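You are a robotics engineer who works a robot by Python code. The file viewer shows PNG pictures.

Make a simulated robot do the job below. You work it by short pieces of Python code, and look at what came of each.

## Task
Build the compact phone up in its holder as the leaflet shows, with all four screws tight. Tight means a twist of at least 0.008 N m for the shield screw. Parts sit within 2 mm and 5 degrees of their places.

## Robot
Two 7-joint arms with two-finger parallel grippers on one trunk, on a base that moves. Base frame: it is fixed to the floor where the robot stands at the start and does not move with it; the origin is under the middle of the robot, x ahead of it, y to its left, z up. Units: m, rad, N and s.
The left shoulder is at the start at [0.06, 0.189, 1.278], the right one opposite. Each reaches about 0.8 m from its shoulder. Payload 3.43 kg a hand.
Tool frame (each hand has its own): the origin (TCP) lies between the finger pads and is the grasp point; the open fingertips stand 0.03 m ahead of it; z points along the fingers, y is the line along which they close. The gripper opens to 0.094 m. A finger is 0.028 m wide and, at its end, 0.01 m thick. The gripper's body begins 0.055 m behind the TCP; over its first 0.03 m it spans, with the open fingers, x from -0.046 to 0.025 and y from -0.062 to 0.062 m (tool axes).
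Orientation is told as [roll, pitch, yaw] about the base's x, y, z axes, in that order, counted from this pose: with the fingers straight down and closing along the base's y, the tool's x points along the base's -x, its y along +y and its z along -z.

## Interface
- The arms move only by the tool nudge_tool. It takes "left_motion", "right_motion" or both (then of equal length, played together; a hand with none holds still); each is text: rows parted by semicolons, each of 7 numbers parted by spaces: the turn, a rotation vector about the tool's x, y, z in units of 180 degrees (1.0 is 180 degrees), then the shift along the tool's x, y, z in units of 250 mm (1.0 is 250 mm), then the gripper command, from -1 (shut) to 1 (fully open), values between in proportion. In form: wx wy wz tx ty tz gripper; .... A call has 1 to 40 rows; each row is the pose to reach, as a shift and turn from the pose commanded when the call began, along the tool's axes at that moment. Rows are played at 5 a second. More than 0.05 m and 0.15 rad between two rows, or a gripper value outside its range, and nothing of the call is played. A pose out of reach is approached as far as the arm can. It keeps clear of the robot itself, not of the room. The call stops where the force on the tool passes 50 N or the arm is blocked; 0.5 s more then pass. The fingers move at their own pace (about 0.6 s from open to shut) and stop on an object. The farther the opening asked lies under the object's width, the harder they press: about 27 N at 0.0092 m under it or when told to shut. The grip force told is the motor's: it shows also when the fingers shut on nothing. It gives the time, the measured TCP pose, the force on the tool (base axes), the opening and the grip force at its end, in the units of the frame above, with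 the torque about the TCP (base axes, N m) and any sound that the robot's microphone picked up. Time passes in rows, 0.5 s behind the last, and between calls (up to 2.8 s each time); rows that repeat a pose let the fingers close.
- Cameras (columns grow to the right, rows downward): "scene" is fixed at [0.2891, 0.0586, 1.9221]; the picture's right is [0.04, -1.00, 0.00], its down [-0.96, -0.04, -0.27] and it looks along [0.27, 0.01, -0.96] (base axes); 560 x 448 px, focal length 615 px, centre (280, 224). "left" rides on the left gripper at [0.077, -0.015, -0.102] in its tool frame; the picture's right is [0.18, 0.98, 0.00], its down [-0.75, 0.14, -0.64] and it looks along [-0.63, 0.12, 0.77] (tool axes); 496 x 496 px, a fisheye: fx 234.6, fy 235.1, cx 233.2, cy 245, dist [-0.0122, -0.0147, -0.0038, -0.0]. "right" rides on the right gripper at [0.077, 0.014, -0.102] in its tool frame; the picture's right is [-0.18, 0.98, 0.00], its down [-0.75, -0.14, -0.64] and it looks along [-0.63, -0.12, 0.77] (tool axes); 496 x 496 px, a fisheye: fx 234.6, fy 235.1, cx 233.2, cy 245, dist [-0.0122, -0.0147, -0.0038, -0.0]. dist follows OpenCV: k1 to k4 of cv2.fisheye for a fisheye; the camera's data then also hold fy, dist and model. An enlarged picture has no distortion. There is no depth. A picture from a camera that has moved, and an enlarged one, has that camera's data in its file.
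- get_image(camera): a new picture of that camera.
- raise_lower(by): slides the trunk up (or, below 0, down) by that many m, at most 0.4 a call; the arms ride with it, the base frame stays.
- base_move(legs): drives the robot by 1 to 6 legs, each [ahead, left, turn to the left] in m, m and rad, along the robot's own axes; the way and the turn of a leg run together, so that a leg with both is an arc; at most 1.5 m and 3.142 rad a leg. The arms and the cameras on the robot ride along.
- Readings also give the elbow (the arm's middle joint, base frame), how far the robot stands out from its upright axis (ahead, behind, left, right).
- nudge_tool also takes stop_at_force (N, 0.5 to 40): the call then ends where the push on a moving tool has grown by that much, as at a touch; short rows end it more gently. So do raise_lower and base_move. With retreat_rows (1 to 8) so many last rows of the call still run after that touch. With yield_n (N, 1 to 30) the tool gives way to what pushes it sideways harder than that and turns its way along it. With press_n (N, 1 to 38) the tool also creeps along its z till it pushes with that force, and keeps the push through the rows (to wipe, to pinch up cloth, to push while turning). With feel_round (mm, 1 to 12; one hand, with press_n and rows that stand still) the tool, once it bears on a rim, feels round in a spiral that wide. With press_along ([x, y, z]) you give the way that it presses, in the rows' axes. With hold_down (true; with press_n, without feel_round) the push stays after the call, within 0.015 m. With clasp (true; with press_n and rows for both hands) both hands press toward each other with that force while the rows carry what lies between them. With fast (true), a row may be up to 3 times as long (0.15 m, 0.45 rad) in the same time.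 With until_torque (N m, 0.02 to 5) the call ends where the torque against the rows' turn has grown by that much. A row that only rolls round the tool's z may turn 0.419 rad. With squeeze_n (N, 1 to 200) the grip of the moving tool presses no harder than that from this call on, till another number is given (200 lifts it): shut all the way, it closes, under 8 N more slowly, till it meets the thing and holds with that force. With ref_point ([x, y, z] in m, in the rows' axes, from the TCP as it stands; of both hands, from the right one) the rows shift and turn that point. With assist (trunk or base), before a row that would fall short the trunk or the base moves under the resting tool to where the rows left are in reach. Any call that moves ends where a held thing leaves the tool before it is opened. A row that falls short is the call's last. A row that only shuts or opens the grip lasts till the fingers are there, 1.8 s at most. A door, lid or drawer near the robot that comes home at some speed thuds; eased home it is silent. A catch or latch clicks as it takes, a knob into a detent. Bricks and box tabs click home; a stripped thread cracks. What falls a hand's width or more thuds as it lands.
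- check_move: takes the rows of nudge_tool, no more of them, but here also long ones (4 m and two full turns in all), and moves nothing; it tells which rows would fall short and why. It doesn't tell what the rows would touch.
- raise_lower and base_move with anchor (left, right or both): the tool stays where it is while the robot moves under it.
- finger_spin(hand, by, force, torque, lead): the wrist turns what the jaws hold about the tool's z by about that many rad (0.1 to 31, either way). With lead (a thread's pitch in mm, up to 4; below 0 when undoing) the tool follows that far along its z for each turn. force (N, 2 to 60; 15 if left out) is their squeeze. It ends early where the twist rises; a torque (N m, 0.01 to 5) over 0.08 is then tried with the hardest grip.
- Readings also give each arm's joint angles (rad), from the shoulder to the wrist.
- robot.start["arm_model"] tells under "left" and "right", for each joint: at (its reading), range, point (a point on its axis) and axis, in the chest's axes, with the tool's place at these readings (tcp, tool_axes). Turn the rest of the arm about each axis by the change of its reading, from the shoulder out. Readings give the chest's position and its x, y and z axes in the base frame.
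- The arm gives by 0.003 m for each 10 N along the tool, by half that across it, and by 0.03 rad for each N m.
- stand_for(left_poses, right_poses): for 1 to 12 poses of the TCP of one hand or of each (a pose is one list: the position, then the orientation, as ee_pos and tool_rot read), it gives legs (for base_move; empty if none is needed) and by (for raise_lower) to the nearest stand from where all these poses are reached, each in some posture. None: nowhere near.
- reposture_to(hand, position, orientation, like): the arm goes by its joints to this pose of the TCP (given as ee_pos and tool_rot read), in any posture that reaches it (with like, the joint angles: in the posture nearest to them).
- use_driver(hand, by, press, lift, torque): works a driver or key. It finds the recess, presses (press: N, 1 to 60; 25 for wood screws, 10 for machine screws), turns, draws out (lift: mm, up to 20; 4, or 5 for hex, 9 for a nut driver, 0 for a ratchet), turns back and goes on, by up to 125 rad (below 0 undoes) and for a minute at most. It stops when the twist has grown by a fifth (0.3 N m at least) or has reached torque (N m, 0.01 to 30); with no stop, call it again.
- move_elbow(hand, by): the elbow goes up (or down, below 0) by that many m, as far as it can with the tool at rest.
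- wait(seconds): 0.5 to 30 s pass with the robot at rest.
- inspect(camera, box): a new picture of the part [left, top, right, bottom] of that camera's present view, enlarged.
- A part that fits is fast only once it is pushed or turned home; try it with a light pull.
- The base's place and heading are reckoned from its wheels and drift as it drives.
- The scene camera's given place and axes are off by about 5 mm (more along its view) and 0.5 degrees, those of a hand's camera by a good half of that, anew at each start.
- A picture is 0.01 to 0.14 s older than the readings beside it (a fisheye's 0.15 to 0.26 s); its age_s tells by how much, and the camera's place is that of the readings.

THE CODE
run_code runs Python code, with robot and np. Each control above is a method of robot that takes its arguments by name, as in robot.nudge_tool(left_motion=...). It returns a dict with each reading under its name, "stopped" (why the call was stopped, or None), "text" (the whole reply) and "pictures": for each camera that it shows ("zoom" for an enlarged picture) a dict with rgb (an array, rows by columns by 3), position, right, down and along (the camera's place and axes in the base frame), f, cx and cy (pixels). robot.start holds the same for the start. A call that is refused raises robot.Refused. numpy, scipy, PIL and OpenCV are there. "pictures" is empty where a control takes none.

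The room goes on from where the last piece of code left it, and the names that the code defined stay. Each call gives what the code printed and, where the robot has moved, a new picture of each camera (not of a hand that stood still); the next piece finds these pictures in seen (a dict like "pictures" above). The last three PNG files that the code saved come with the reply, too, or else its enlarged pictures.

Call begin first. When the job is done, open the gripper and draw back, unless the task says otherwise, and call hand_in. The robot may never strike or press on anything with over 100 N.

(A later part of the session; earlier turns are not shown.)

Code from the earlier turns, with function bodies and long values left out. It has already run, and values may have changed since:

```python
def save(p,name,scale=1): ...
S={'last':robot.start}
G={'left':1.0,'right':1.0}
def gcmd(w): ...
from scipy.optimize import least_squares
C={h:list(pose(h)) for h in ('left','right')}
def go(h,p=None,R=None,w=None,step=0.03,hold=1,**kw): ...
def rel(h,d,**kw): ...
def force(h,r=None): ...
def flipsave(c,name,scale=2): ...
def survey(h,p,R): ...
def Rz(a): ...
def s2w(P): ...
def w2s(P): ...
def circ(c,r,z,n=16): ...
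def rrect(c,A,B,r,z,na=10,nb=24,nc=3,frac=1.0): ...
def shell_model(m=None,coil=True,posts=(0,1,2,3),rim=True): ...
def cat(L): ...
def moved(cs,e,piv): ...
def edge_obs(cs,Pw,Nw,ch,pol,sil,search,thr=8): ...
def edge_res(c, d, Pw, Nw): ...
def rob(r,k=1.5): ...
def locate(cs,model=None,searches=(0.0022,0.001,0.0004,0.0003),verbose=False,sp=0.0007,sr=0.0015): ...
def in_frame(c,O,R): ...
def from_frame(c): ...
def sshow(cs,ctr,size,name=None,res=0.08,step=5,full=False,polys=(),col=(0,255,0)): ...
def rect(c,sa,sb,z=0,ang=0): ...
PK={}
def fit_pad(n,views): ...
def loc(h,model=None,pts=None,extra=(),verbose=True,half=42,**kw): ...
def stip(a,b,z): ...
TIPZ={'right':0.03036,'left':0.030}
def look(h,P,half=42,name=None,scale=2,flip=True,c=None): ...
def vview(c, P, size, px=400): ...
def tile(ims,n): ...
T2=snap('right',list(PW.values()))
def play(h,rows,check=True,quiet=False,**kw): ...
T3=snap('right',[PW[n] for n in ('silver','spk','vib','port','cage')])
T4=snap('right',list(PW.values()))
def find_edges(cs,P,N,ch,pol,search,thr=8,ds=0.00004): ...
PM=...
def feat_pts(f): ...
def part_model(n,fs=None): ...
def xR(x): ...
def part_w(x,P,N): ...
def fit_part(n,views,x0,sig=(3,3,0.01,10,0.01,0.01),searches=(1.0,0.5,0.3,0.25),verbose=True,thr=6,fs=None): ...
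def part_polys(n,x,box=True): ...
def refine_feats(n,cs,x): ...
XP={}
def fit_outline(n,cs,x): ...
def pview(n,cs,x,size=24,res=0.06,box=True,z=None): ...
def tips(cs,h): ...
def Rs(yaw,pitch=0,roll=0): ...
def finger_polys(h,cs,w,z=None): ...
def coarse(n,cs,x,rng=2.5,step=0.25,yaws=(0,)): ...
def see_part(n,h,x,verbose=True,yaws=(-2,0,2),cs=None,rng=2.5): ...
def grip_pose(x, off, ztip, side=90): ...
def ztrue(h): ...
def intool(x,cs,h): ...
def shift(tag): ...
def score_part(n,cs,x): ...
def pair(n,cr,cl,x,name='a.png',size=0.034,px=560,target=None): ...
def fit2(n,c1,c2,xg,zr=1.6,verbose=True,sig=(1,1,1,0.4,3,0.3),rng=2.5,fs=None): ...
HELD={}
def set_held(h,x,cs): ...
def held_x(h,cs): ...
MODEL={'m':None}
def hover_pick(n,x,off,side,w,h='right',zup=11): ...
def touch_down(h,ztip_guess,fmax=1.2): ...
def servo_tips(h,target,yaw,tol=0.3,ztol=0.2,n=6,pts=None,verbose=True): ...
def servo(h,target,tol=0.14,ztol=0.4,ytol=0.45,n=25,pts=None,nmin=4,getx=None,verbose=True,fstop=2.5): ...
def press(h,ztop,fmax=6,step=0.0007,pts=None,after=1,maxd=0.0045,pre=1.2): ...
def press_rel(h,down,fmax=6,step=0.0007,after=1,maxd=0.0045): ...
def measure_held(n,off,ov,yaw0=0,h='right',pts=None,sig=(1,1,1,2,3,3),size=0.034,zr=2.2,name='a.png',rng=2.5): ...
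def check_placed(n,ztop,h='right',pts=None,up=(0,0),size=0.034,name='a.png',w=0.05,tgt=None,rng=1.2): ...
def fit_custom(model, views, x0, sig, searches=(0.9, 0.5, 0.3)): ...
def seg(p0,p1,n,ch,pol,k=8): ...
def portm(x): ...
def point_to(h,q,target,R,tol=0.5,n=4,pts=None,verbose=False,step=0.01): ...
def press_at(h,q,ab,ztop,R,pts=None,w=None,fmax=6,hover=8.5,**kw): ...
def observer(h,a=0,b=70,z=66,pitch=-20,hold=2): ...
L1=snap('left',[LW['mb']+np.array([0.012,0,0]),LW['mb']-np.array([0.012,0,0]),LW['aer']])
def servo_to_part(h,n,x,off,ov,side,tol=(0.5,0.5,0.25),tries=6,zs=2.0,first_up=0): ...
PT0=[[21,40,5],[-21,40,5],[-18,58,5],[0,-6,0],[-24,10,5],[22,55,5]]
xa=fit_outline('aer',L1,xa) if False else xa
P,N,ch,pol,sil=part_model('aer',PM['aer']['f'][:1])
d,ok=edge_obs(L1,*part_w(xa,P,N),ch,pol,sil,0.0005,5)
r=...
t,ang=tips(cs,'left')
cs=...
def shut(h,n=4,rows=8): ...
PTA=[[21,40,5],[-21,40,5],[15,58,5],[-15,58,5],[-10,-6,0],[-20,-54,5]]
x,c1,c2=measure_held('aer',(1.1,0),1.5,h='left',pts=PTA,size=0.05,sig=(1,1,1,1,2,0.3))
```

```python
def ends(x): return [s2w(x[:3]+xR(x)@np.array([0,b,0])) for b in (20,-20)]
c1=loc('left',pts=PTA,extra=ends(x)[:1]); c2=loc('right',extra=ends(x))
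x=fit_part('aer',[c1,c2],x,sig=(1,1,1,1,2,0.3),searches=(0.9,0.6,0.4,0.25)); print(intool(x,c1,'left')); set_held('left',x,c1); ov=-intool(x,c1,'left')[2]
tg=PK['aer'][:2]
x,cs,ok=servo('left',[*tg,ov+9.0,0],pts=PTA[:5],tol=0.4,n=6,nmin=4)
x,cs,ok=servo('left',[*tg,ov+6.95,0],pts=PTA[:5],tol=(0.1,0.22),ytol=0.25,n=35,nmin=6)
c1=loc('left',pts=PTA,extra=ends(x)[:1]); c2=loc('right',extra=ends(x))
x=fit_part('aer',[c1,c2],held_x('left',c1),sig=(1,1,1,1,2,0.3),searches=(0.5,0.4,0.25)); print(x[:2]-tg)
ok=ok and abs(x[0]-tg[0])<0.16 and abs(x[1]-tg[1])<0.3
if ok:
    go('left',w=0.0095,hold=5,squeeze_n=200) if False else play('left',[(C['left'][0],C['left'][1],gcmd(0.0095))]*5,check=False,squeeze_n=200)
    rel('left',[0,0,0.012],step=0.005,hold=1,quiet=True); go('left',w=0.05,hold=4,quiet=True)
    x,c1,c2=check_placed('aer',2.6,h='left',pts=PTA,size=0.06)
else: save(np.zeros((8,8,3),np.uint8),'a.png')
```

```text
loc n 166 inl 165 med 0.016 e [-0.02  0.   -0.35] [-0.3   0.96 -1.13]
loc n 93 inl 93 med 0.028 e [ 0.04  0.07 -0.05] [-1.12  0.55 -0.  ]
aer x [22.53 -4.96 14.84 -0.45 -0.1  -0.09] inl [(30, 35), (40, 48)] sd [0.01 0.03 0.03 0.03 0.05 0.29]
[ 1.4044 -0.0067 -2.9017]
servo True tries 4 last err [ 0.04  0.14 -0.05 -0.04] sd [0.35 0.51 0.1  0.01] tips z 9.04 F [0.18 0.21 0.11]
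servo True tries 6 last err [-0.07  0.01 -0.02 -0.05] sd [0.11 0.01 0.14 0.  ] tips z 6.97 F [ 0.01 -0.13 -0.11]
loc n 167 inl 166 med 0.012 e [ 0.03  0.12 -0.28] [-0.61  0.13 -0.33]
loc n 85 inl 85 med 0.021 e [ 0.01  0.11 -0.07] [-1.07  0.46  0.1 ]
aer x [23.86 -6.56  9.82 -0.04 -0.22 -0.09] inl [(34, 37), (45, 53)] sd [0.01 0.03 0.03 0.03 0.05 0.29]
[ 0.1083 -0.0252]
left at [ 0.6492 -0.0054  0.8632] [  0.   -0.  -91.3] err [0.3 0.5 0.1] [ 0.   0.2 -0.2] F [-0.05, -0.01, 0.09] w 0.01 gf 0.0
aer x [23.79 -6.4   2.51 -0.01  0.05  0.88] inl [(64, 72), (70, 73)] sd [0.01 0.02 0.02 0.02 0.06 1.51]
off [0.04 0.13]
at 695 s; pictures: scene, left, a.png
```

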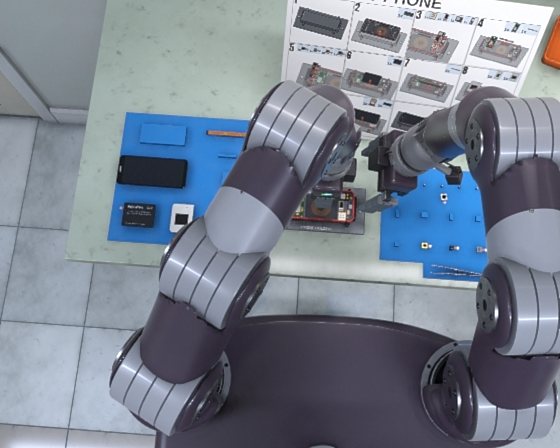

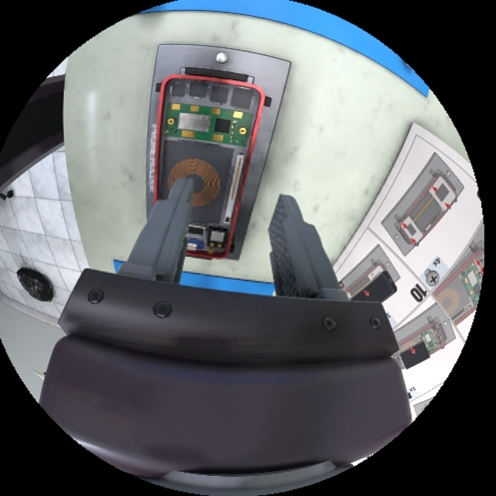

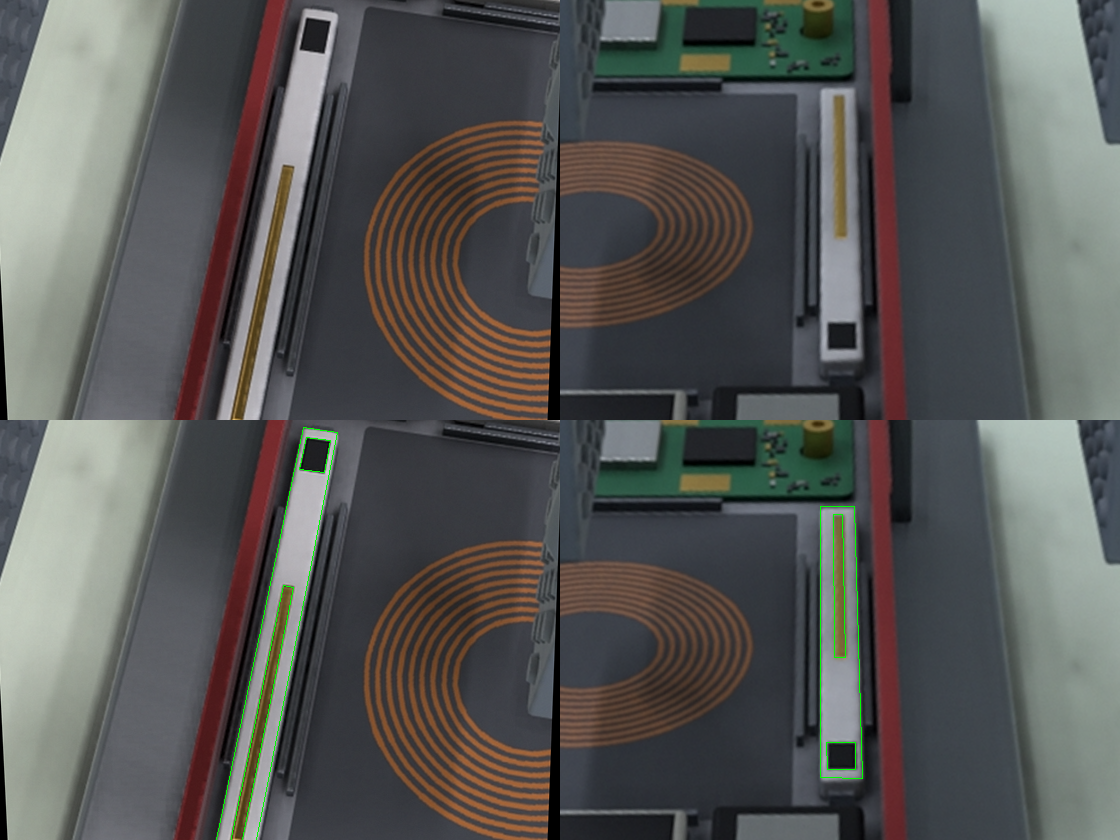

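```python
press_at('left',(0,-15,0),(25.8,-6.5),2.5,Rs(-90),pts=PTA,w=0.03,fmax=7)
go('left',stip(20,-6,22),w=0.06,hold=4,quiet=True)
x,c1,c2=check_placed('aer',2.5,h='left',pts=PTA,size=0.06,name=None)
```

```text
point at [25.96 -6.85  8.83]
NOTE ['heard: snap']
press [(5.3, -0.5), (6.0, -0.2), (6.7, -0.2), (7.4, 2.2), (8.1, 4.4)] heard True F [-0.21 -0.62  4.57]
aer x [23.7  -6.38  2.95  0.03  0.53 -0.28] inl [(68, 74), (68, 70)] sd [0.01 0.03 0.03 0.02 0.08 1.29]
off [-0.05  0.15]
at 707 s; pictures: scene, left, a.png
```

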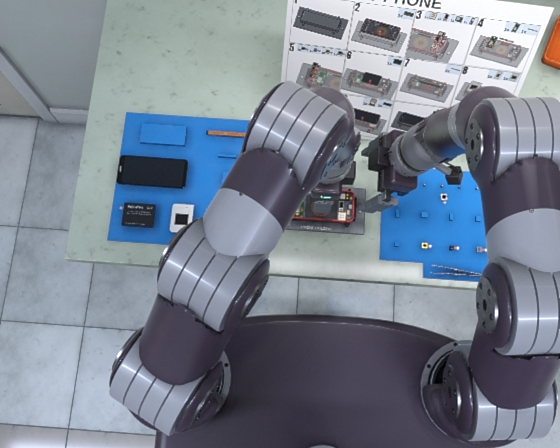

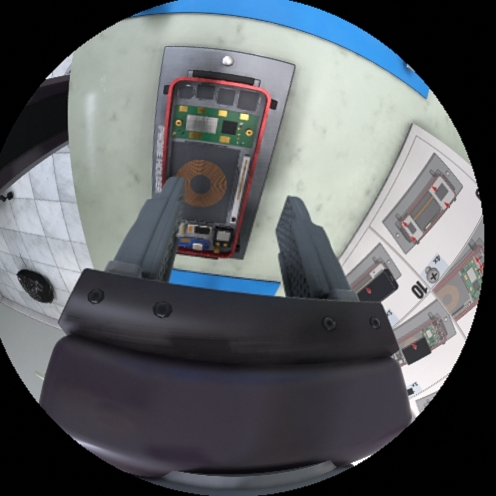

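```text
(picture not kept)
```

```python
PM['front']['f'][1][1:3]=[0,0]
for n,bo in dict(gold=-10.63,ear=-12.16,front=-10.68,silver=-10.64).items():
    PM[n]['f']=PM[n]['f'][:2]; obs=[]
    for cs in ([T4,T2] if n!='silver' else [T3,T4,T2]):
        x=fit_part(n,[cs],coarse(n,cs,XP[n][0],3.5,yaws=(-1,0,1)),searches=(0.4,0.3),verbose=False); obs.append((cs,x))
    v=np.array([bo,4.6,3.4,-1.3 if n in('gold','silver') else -0.4])
    for se in (0.8,0.5,0.3):
        f=['r',0,v[0],v[1],v[2],v[3],'lum',-1,0]; P,N,ch,pol,sil=part_model(n,[f]); ob=[edge_obs(cs,*part_w(x,P,N),ch,pol,sil,se*1e-3,8) for cs,x in obs]; v0=v.copy()
        def g(v):
            Pn=P+[0,v[0]-v0[0],v[3]-v0[3]]+N*[(v[1]-v0[1])/2,(v[2]-v0[2])/2,0]
            return np.r_[np.concatenate([rob(edge_res(cs[0],d[ok],*[t[ok] for t in part_w(x,Pn,N)])/6e-5) for (cs,x),(d,ok) in zip(obs,ob)]),(v-v0)/1.0]
        v=least_squares(g,v0).x
    print(n,v.round(2),[x[3].round(1) for cs,x in obs]); PM[n]['f'].append(['r',0,float(v[0]),float(v[1]),float(v[2]),float(v[3]),'lum',-1,0])
go('left',stip(10,60,45),w=0.094,quiet=True); observer('left',a=4,b=150,z=72)
go('right',[0.60,-0.15,0.90],Rs(90),w=0.03,quiet=True)
x,cs=hover_pick('gold',XP['gold'][0],(0,6.5),90,0.0155)
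sshow(cs,x[:3],(50,50),'a.png',res=0.08,polys=part_polys('gold',x)+finger_polys('right',cs,0.0155,x[2]))
print(S['last']['right_joint angles'])
```

```text
gold [-10.57   4.71   3.33  -2.39] [np.float64(-0.2), np.float64(2.1)]
ear [-11.94   4.68   3.36  -0.42] [np.float64(0.3), np.float64(-0.4)]
front [-10.71   4.71   3.28  -1.1 ] [np.float64(-0.1), np.float64(-0.2)]
silver [-10.43   4.71   3.5   -2.51] [np.float64(-78.7), np.float64(-78.7), np.float64(-78.0)]
gold x [ -59.69 -200.51  -10.9     0.15   -0.     -0.  ] inl [(29, 40)] sd [0.02 0.02 0.01 0.22 0.01 0.01]
(array([ -59.6821, -192.6618,   -3.1653]), array([ 0.1191,  0.0726, 89.8596]))
correction [-0.02 -1.35] 0.29
gold x [ -59.51 -201.17  -10.9    -0.21   -0.     -0.  ] inl [(28, 35)] sd [0.02 0.02 0.01 0.21 0.01 0.01]
[6.5363 0.0755 7.6365]
[-0.002, 0.824, 0.386, 2.133, 0.007, -0.199, -1.546]
at 715 s; pictures: scene, right, left, a.png
```

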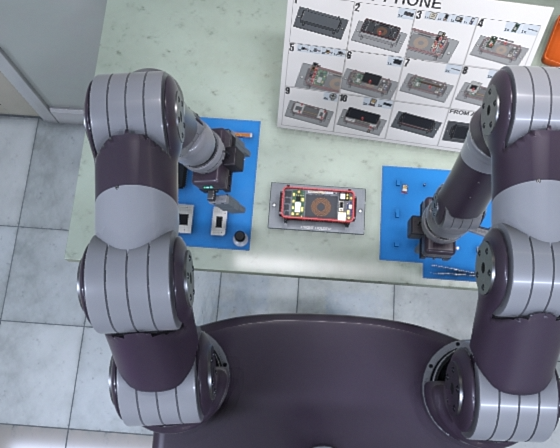

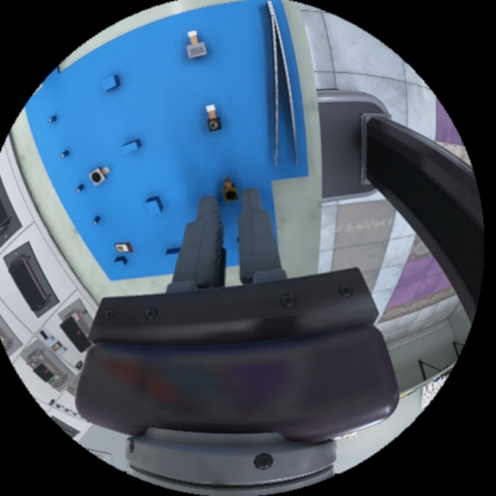

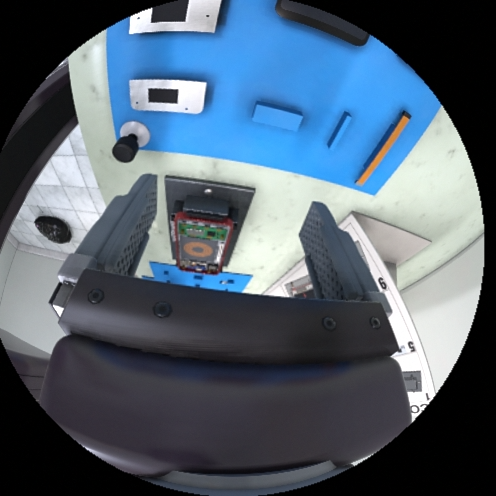

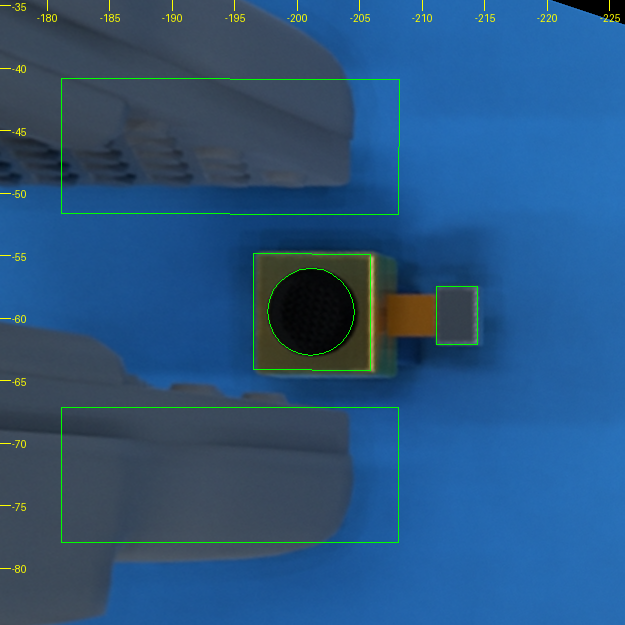

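```python
def lower_to(h,n,x,cs,ztip,tries=3):
    t,ang=tips(cs,h); rel(h,[0,0,(ztip-t[2])*1e-3],step=0.003,hold=4,quiet=True)
    for k in range(tries):
        x,cs=see_part(n,h,x,yaws=(0,),rng=1.5,verbose=False); it=intool(x,cs,h); t=tips(cs,h)[0]; print(' in tool',it.round(2),'tip z %.2f'%t[2],force(h))
        if (abs(it[1])<0.35 and abs(t[2]-ztip)<0.35) or k==tries-1: break
        rel(h,C[h][1]@np.array([0,it[1],t[2]-ztip])*1e-3,hold=4,quiet=True)
    return x,cs
def release(h,w): return play(h,[(C[h][0],C[h][1],gcmd(w))]*5,check=False,squeeze_n=200)
PC=[[24,20,5],[-24,20,5],[22,52,5],[-22,52,5],[0,-6,0],[15,-56,5]]
def carry_module(n,offb=6.5):
    rel('right',[0,0,0.025],step=0.005,hold=1,quiet=True)
    go('right',[0.61,-0.13,0.90],Rs(90),quiet=True)
    observer('left',a=PK[n][0],b=160,z=72,hold=1)
    go('right',stip(PK[n][0],0,40),Rs(90),quiet=True)
    go('right',stip(PK[n][0],PK[n][1]+offb,30),Rs(90),quiet=True)
    go('right',stip(PK[n][0],PK[n][1]+offb,12),Rs(90),hold=4,step=0.008)
x,cs=lower_to('right','gold',x,cs,-12.7)
shut('right',4)
carry_module('gold')
LP=[[15,-56,5],[-20,-54,5],[24,-6,5],[-24,-6,5],[21,50,5],[-21,50,5]]
x,c1,c2=measure_held('gold',(6.5,0),2.2,pts=PC,size=0.028,sig=(1,1,1,0.5,3,0.5))
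```

```text
in tool [ 6.57  0.26 -1.72] tip z -12.63 [ 0.3  -0.11 -0.1 ]
right at [ 0.5602 -0.1899  0.8441] [ 0.   0.  88.5] err [-0.3 -0.5 -0.3] [-0.1 -0.1 -0.2] F [-0.08, 0.07, 0.04] w 0.0093 gf 16.1
right at [0.6301 0.0656 0.8684] [ 0.   0.  88.4] err [-0.5  1.1 -0.5] [-0.1 -0.1 -0.2] F [-0.04, 0.06, -0.55] w 0.0093 gf 16.2
loc n 127 inl 127 med 0.011 e [ 0.04  0.06 -0.01] [-0.11  0.36  1.07]
loc n 63 inl 63 med 0.021 e [-0.07  0.01 -0.27] [ 0.11 -1.06 -0.84]
gold x [ 2.86 57.   13.53 -0.36  0.09 -0.01] inl [(40, 47), (28, 29)] sd [0.01 0.01 0.02 0.12 0.2  0.3 ]
in tool [ 6.15 -0.09 -1.69] hand yaw 89.86
at 727 s; pictures: scene, right, left, a.png
```

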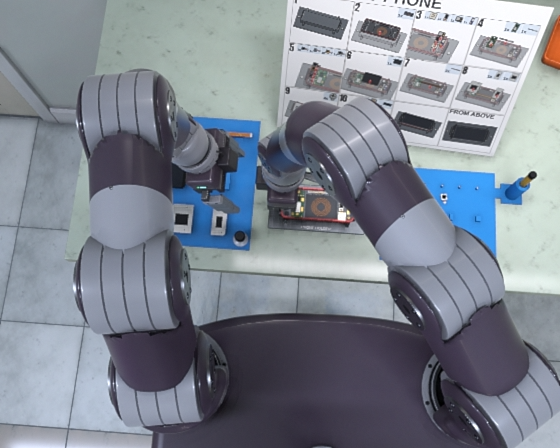

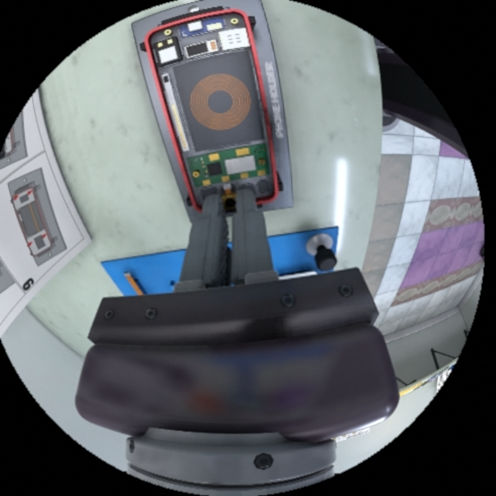

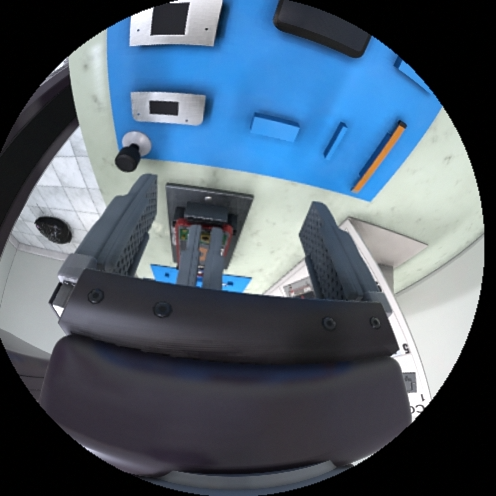

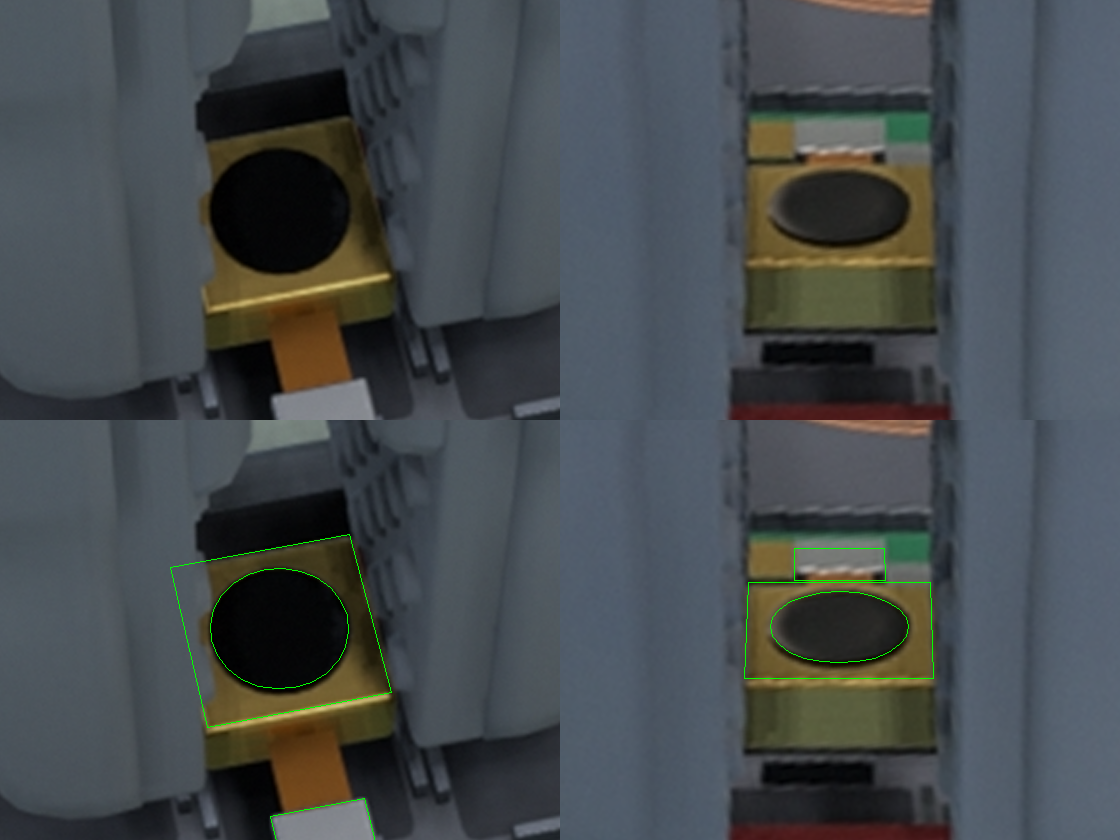

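```python
for n,zc in dict(gold=-1.8,silver=-1.9,front=-1.0).items():
    f=PM[n]['f']; d=f[1]; PM[n]['f']=[f[0],d[:5]+[0.35,d[6],d[7],1],d[:5]+[0.0,d[6],d[7],-1],f[2][:5]+[zc]+f[2][6:]]
    PM[n]['f'][3][2]=-10.63
x=fit_part('gold',[c1,c2],x,sig=(1,1,1,0.4,2,0.5),searches=(0.6,0.4,0.3,0.25)); print(intool(x,c1,'right')); set_held('right',x,c1); pair('gold',c1,c2,x,'b.png',0.028,400)
def drop_in(n,h='right',pts=None,tg=None,w=0.015,tol=0.15,ztop=4,size=0.028,tipz=6.95,ytol=0.6,name='a.png',chk_tol=0.22):
    tg=PK[n][:2] if tg is None else tg; o='left' if h=='right' else 'right'
    ov=(TIPZ[h]-HELD[h][0][2])*1e3
    x,cs,ok=servo(h,[*tg,ov+9.5,0],pts=pts,tol=0.4,n=5,nmin=3,ytol=ytol)
    x,cs,ok=servo(h,[*tg,ov+tipz,0],pts=pts,tol=tol,n=40,nmin=6,ytol=ytol)
    c1=loc(h,MODEL['m'],pts=pts,extra=[s2w(x[:3])],verbose=False); xs=fit_part(n,[c1],held_x(h,c1),searches=(0.4,0.3))
    if not(ok and np.abs(xs[:2]-tg).max()<chk_tol): print('NOT released'); save(np.zeros((8,8,3),np.uint8),'a.png'); return None
    release(h,w); rel(h,[0,0,0.012],step=0.005,hold=1,quiet=True); go(h,w=0.05,hold=4,quiet=True)
    return check_placed(n,ztop,h=h,pts=pts,size=size,tgt=tg,name=name)[0]
x=drop_in('gold',pts=PC[:5],w=0.015,ztop=4.0)
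```

```text
gold x [ 2.86 56.9  13.4  -0.43  1.4   0.08] inl [(47, 50), (36, 36)] sd [0.01 0.01 0.01 0.11 0.19 0.28]
[ 6.2451 -0.0939 -1.5581]
servo True tries 3 last err [ 0.12  0.33  0.21 -0.07] sd [0.03 0.24 0.11 0.  ] tips z 9.28 F [0.01 0.02 0.28]
servo True tries 32 last err [ 0.09 -0.08  0.28 -0.05] sd [0.29 0.34 0.27 0.19] tips z 6.63 F [-0.12 -0.11 -0.04]
gold x [ 3.93 55.72  8.22  0.05  1.18  0.2 ] inl [(49, 51)] sd [0.01 0.01 0.01 0.14 0.01 0.01]
right at [0.631  0.0647 0.8635] [ 0.   0.  88.8] err [-0.1  0.3 -0.3] [-0.3  0.2  0.1] F [-0.06, 0.14, -0.12] w 0.0151 gf 0.0
gold x [ 3.82 55.6   3.95  0.04  0.64 -0.07] inl [(50, 57), (31, 31)] sd [0.01 0.01 0.01 0.12 0.15 0.29]
off [-0.18 -0.06]
at 780 s; pictures: scene, right, b.png, a.png
```

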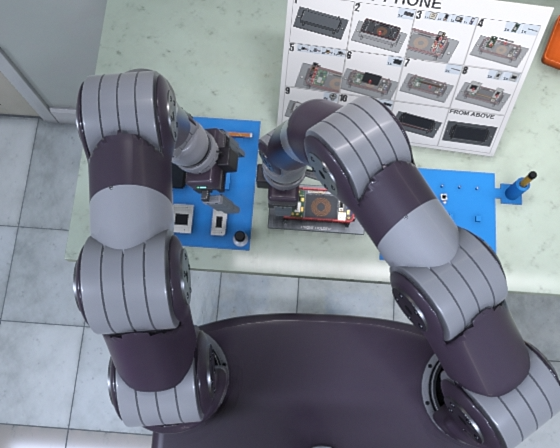

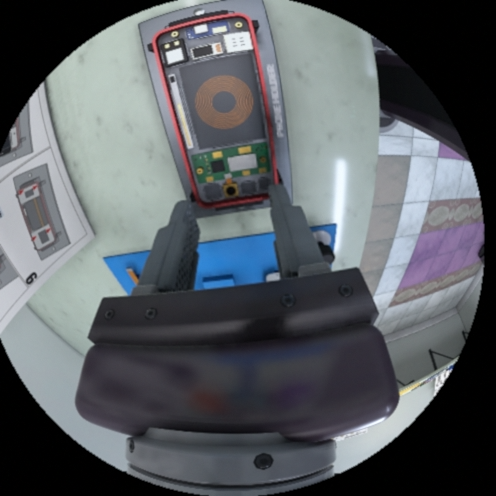

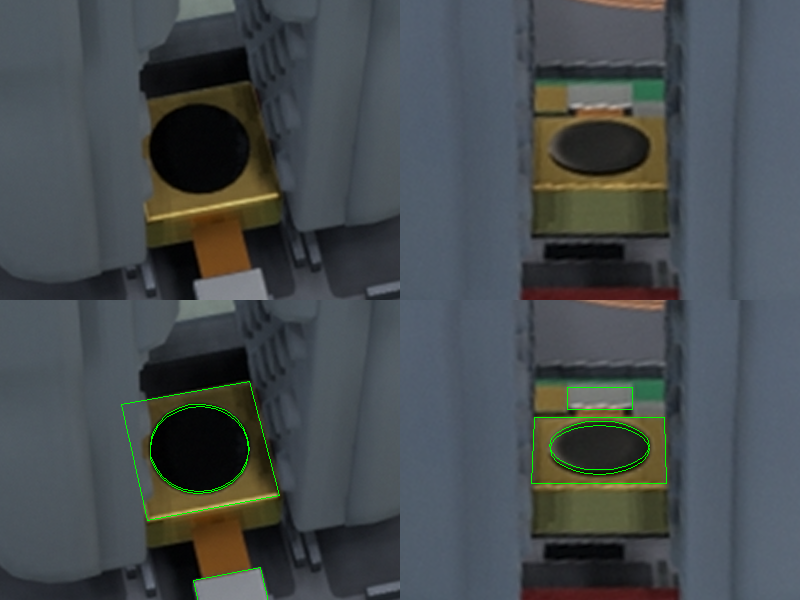

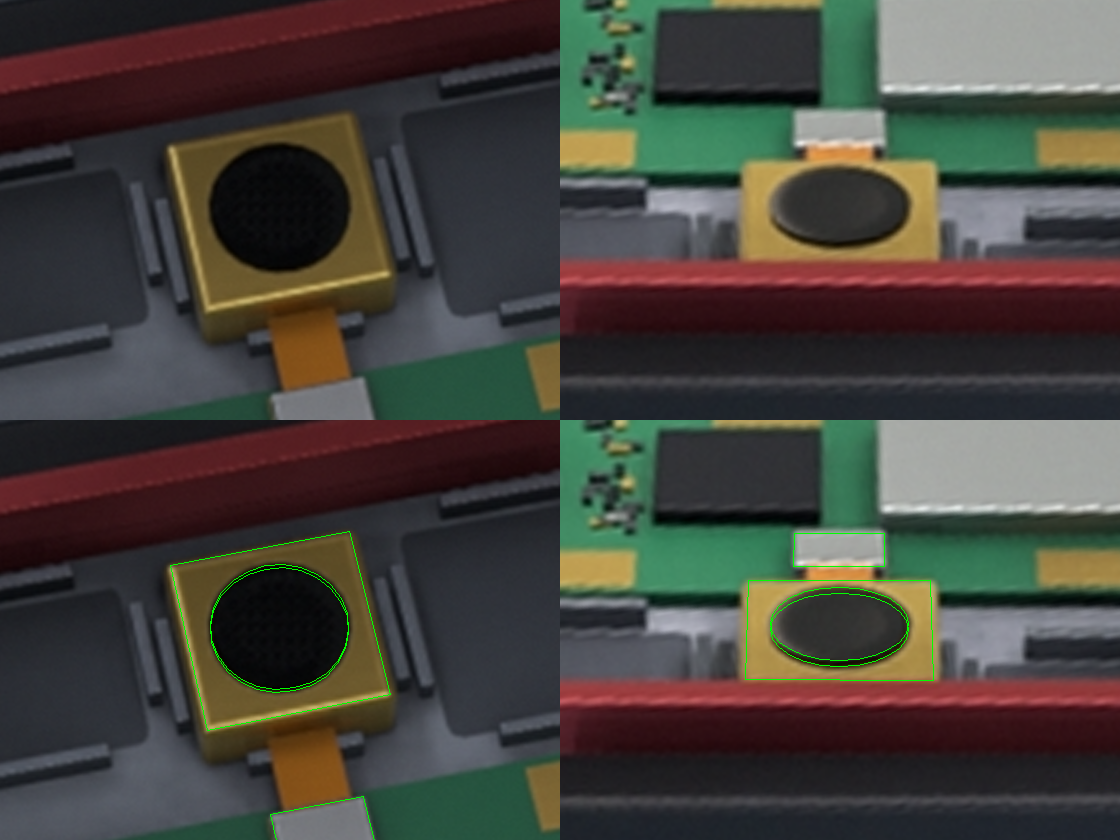

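```python
press_at('right',(-13.3,-35.4,0),(4,60.5),4.3,Rs(90),pts=PC,w=0.06,fmax=7)
go('right',stip(0,20,40),w=0.03,quiet=True)
go('right',[0.60,-0.15,0.90],Rs(90),quiet=True)
go('right',[0.57,-0.27,0.89],Rs(90),quiet=True)
XP['ear'][0][2]=-12.4
x,cs=hover_pick('ear',XP['ear'][0],(0,6.5),90,0.016)
sshow(cs,x[:3],(60,50),'a.png',res=0.1,polys=part_polys('ear',x)+finger_polys('right',cs,0.016,x[2]))
```

```text
point at [ 3.99 60.3   8.1 ]
NOTE ['heard: snap']
press [(2.8, -0.2), (3.5, 0.2), (4.2, 0.1), (4.9, 1.0), (5.6, 2.2)] heard True F [-0.57  0.66  2.29]
ear x [ -60.03 -300.    -12.4     0.35    0.      0.  ] inl [(25, 27)] sd [0.02 0.02 0.01 0.14 0.01 0.01]
(array([ -60.3581, -293.2073,   -5.1282]), array([ 0.2387,  0.0604, 89.8273]))
correction [ 0.29 -0.29] 0.52
ear x [ -60.03 -300.12  -12.4     0.58   -0.      0.  ] inl [(25, 28)] sd [0.02 0.02 0.01 0.15 0.01 0.01]
[ 6.7877 -0.3707  7.2713]
at 799 s; pictures: scene, right, a.png
```

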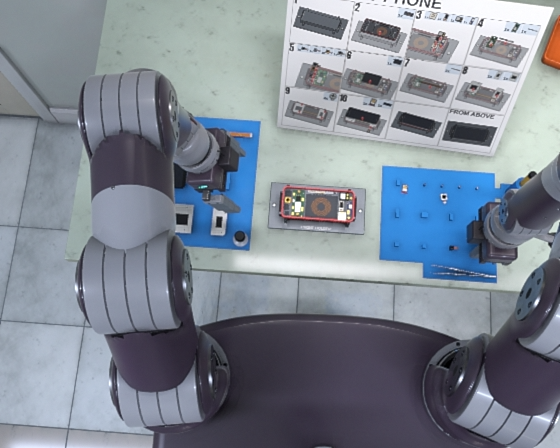

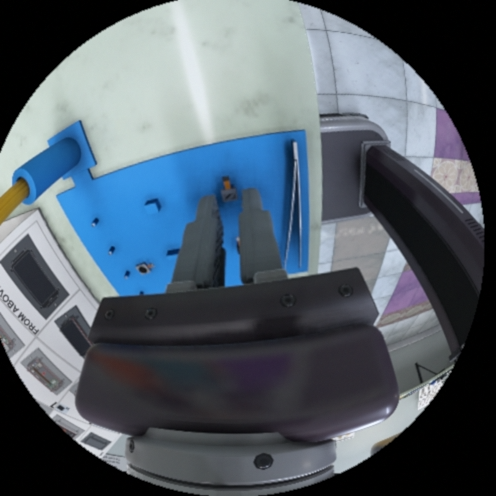

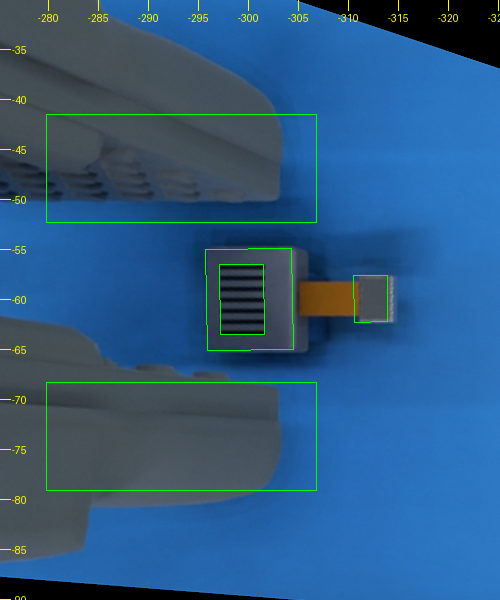

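```python
PM['ear']['f'][2][2]=-12.16; PM['ear']['f'][2][5]=-0.55
x,cs=lower_to('right','ear',x,cs,-14.0)
go('right',w=0.0092,hold=5)
rel('right',[0,0,0.025],step=0.005,hold=1,quiet=True); go('right',[0.57,-0.24,0.895],quiet=True)
carry_module('ear')
x,c1,c2=measure_held('ear',(6.7,0),1.9,pts=PC,size=0.03,sig=(1,1,1,0.5,3,1))
```

```text
in tool [ 6.96 -0.24 -1.55] tip z -13.96 [ 0.11 -0.01 -0.1 ]
right at [ 0.5574 -0.2877  0.8431] [ 0.   0.  88.5] err [-1.  -0.7 -0.3] [ 0.1 -0.1 -0.1] F [-0.05, 0.12, 0.15] w 0.0096 gf 27.1
right at [0.6175 0.0675 0.8684] [ 0.   0.  88.4] err [-1.2 -0.1  0.4] [-0.  -0.1  0. ] F [0.1, -0.01, -0.03] w 0.0096 gf 27.0
loc n 146 inl 145 med 0.017 e [-0.04 -0.05  0.15] [-1.01 -0.34  0.42]
loc n 54 inl 52 med 0.018 e [-0.06  0.02 -0.16] [-0.13 -0.5  -0.51]
ear x [-10.57  56.5   15.25   1.36   2.54  -0.38] inl [(31, 34), (22, 27)] sd [0.01 0.02 0.02 0.12 0.2  0.51]
in tool [ 7.11  0.13 -3.29] hand yaw 90.19
at 814 s; pictures: scene, right, left, a.png
```

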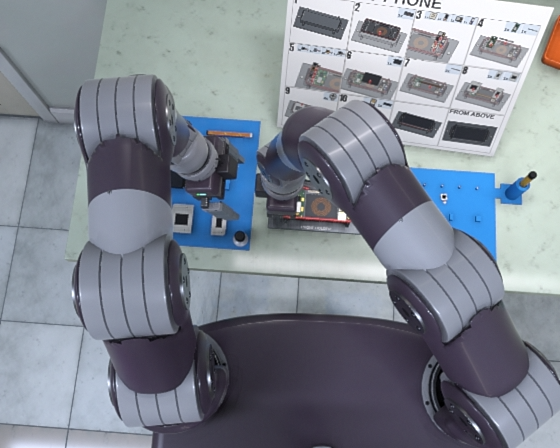

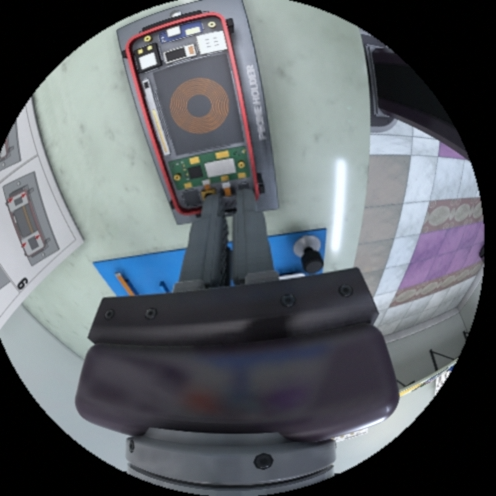

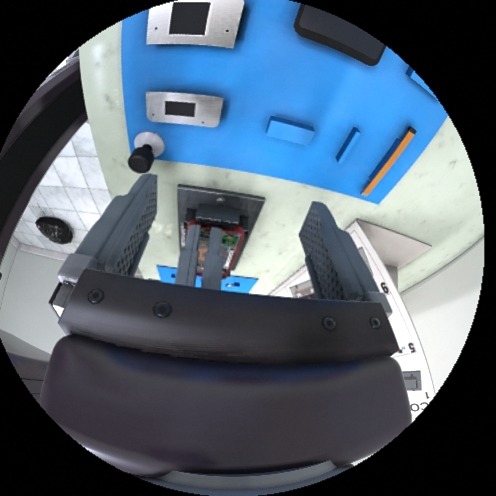

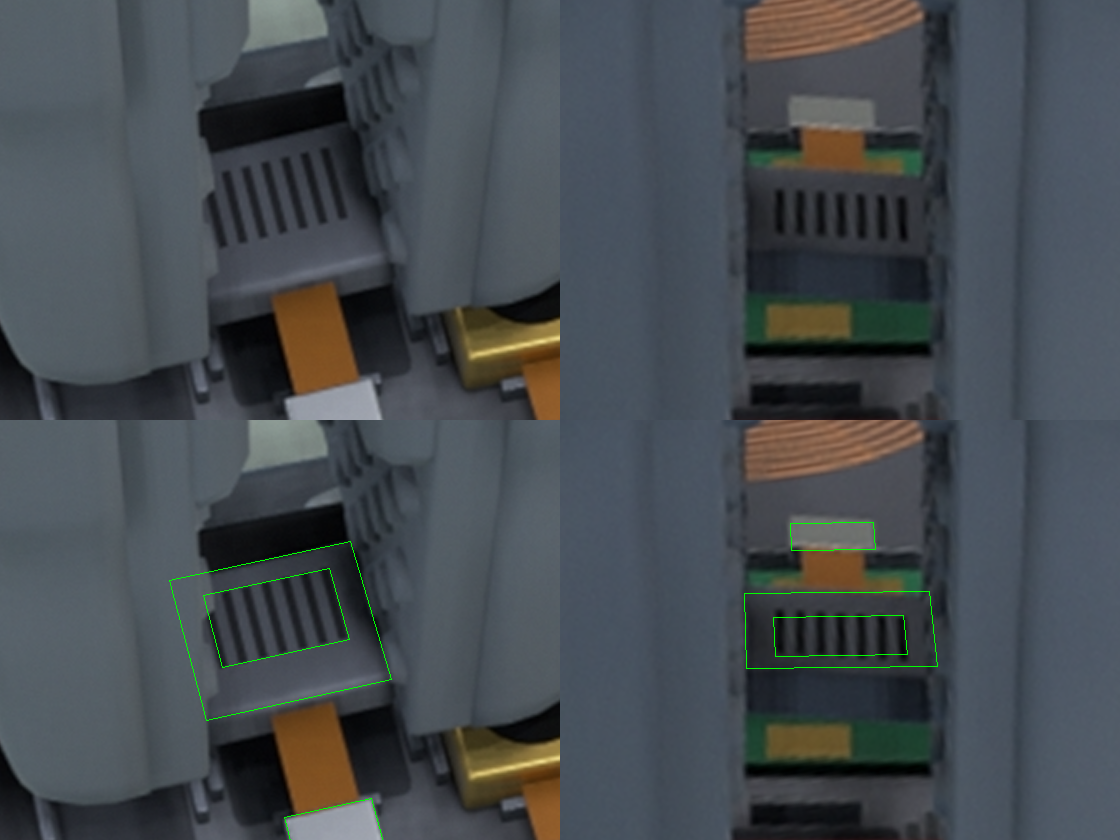

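```python
def feat_pts(f):
    k,ca,cb,sa,sb,z=f[:6]
    if k=='c': return circ((ca,cb),sa/2,z,20)+tuple(f[6:9])
    if k=='g':
        P=[];N=[]
        for i in range(-3,4):
            for s in (-1,1):
                P.append([ca+i*1.09,cb+s*sb/2,z]); N.append([0,s,0])
                for t in (-0.3,0.3): P.append([ca+i*1.09+s*0.24,cb+t*sb,z]); N.append([s,0,0])
        return (np.array(P,float),np.array(N,float))+tuple(f[6:9])
    r=min(0.6,0.3*min(sa,sb)); n=lambda L:int(np.clip(L/1.2,2,16))
    return rrect((ca,cb),sa/2,sb/2,r,z,n(sa),n(sb),0,0.9)+tuple(f[6:9])
_pp=part_polys
def part_polys(n,x,box=True):
    o=[]; R=xR(x)
    for f in PM[n]['f']:
        q=rect(f[1:3],f[3],f[4],f[5]) if f[0]!='c' else list(circ(f[1:3],f[3]/2,f[5],24)[0])+[circ(f[1:3],f[3]/2,f[5],24)[0][0]]
        o.append(np.array(q)@R.T+x[:3])
    return o
PM['ear']['f'][1][0]='g'
best=None
for tb in (-4,-2.5,2.5):
  for ta in (-3,0,3):
    x0=x.copy(); x0[4]=ta; x0[5]=tb; x0[3]=0.5
    xx=fit_part('ear',[c1,c2],x0,sig=(1,1,1,2,5,5),searches=(0.6,0.4,0.3,0.25),verbose=False); s=score_part('ear',c1,xx)+score_part('ear',c2,xx)
    if best is None or s>best[0]: best=(s,xx)
x=fit_part('ear',[c1,c2],best[1],sig=(1,1,1,2,5,5),searches=(0.3,0.25)); print(intool(x,c1,'right')); pair('ear',c1,c2,x,'a.png',0.03,500)
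```

```text
ear x [-10.64  56.49  15.28   1.28   2.18  -2.45] inl [(56, 62), (42, 46)] sd [0.01 0.01 0.02 0.11 0.18 0.45]
[ 7.1143  0.207  -3.3183]
at 814 s; pictures: a.png
```

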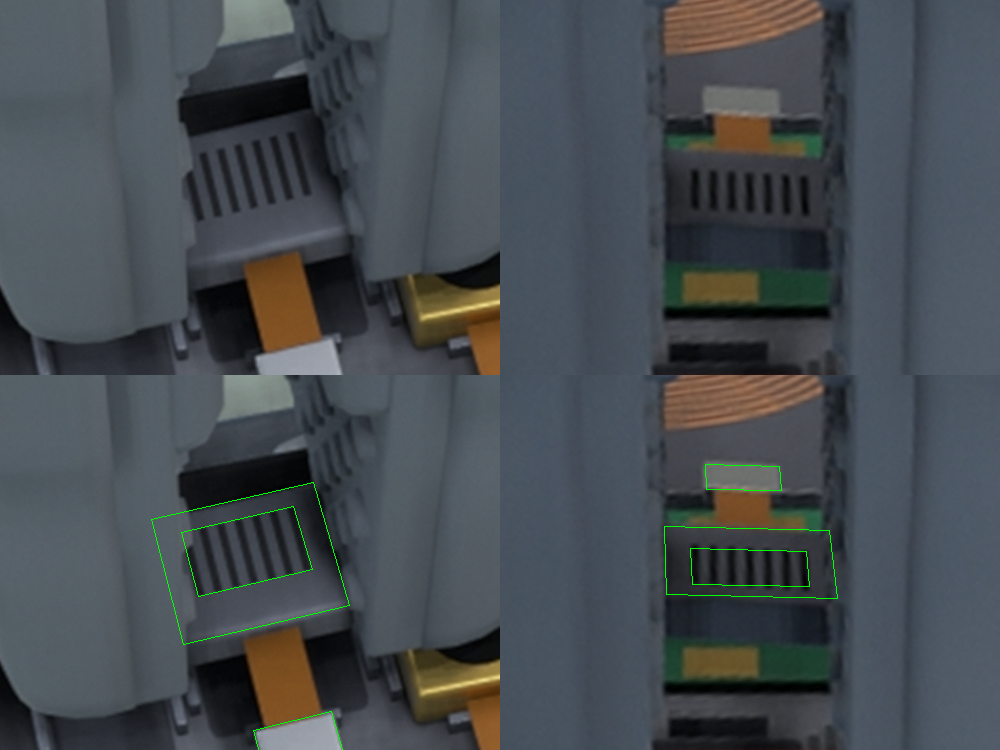

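```python
def regrip(n,h,width,ztop,ov=1.6,offb=6.5,wgrip=None,pts=None):
    go(h,stip(-3.5,20,16),quiet=True); go(h,stip(-3.5,-2,12),hold=1,quiet=True)
    inh=(TIPZ[h]-HELD[h][0][2])*1e3
    cs,ok=servo_tips(h,[-3.5,-2,max(0.8,ztop-inh+0.6)],90,0.6,0.35,pts=pts,n=4,verbose=False); x=held_x(h,cs)
    release(h,(width+5)*1e-3); x[2]=ztop; x[4:]=0
    cs=loc(h,MODEL['m'],pts=pts,extra=[s2w(x[:3])],verbose=False); x=fit_part(n,[cs],coarse(n,cs,x,1.5,yaws=(-2,0,2)),searches=(0.4,0.3))
    q=x[:3]+Rz(np.radians(x[3]))@[0,offb,-ov]
    cs,ok=servo_tips(h,q,90+x[3],0.3,0.25,pts=pts,n=8,verbose=False); print(tips(cs,h),ok)
    g0=G[h]; g1=gcmd(wgrip)
    play(h,[(C[h][0],C[h][1],g1)]*5,check=False)
    rel(h,[0,0,0.013],step=0.004,hold=1,quiet=True)
    go(h,stip(PK[n][0],PK[n][1]+offb,15),Rs(90),quiet=True); go(h,stip(PK[n][0],PK[n][1]+offb,12),Rs(90),hold=4)
set_held('right',x,c1)
PM_=[[15,-56,5],[-20,-54,5],[24,-15,5],[-24,-15,5],[21,36,5],[-21,36,5]]
regrip('ear','right',10.5,2.7,wgrip=0.0097,pts=PM_)
x,c1,c2=measure_held('ear',(6.5,0),1.7,pts=PC,size=0.03,sig=(1,1,1,1,3,3))
```

```text
right at [0.622  0.0018 0.8569] [ 0.   0.  88.4] err [0.5 0.6 1. ] [0. 0. 0.] F [-0.19, -0.08, 0.12] w 0.0156 gf 0.0
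ear x [-2.75 -8.56  2.7   0.79  0.    0.  ] inl [(55, 60)] sd [0.01 0.01 0.01 0.11 0.01 0.01]
(array([-3.1307, -1.8737,  1.0597]), array([-0.036 ,  0.0832, 90.701 ])) True
right at [0.6227 0.0014 0.8577] [ 0.  0. 89.] err [ 0.5 -0.8 -0.2] [-0.1  0.1  0. ] F [-0.16, -0.15, 0.16] w 0.0103 gf 3.6
right at [0.6175 0.0675 0.8684] [ 0.   0.  88.4] err [ 0.1 -1.2  0.1] [0.1 0.1 0. ] F [-0.08, 0.17, 0.12] w 0.0103 gf 3.3
loc n 131 inl 130 med 0.015 e [ 0.04 -0.02  0.09] [-0.65  0.27  0.38]
loc n 55 inl 53 med 0.014 e [-0.02 -0.05 -0.14] [-0.89 -0.37 -0.14]
ear x [-10.12  56.55  13.76   0.52   1.9    0.4 ] inl [(57, 61), (43, 48)] sd [0.01 0.01 0.02 0.09 0.14 0.35]
in tool [ 6.85  0.12 -1.96] hand yaw 90.12
at 830 s; pictures: scene, a.png
```

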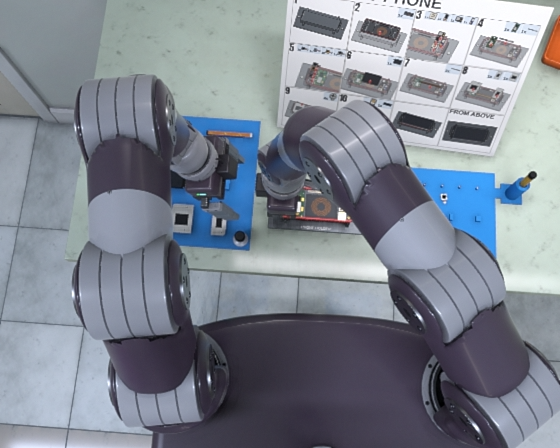

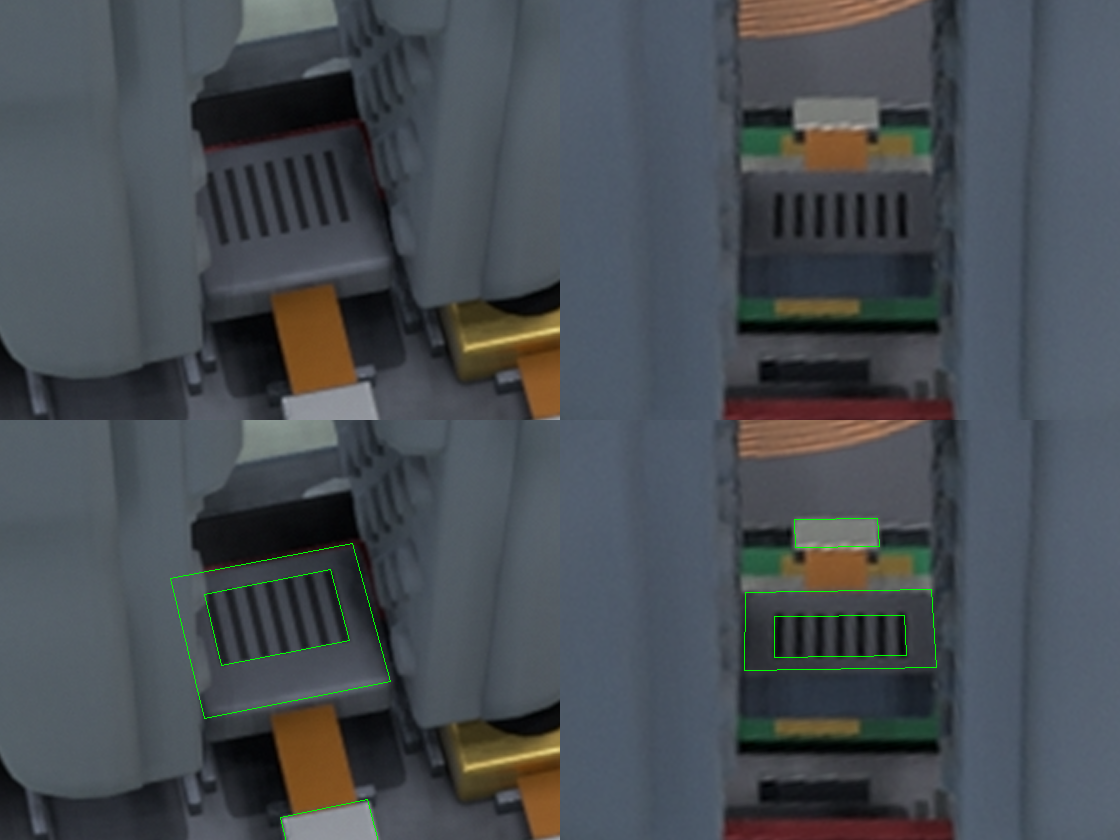

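```python
x=drop_in('ear',pts=PC[:5],w=0.015,ztop=2.8,size=0.03)
```

```text
servo True tries 3 last err [-0.1  -0.37 -0.22 -0.05] sd [0.01 0.02 0.03 0.  ] tips z 9.73 F [ 0.07 -0.36  0.15]
servo True tries 38 last err [-0.11  0.13  0.24 -0.06] sd [0.28 0.3  0.36 0.16] tips z 6.70 F [ 0.11  0.08 -0.16]
ear x [-8.56 57.09  8.67  0.17  1.78  0.6 ] inl [(60, 66)] sd [0.01 0.01 0.01 0.12 0.01 0.01]
right at [0.6192 0.0675 0.8634] [ 0.   0.  87.8] err [-0.9  0.1 -1.3] [-0.1  0.3  0.2] F [-0.13, -0.02, -0.06] w 0.0152 gf 0.0
ear x [-8.67 56.96  3.18  0.65  1.74 -0.82] inl [(65, 74), (51, 54)] sd [0.01 0.01 0.02 0.09 0.13 0.35]
off [-0.01 -0.23]
at 891 s; pictures: scene, right, a.png
```

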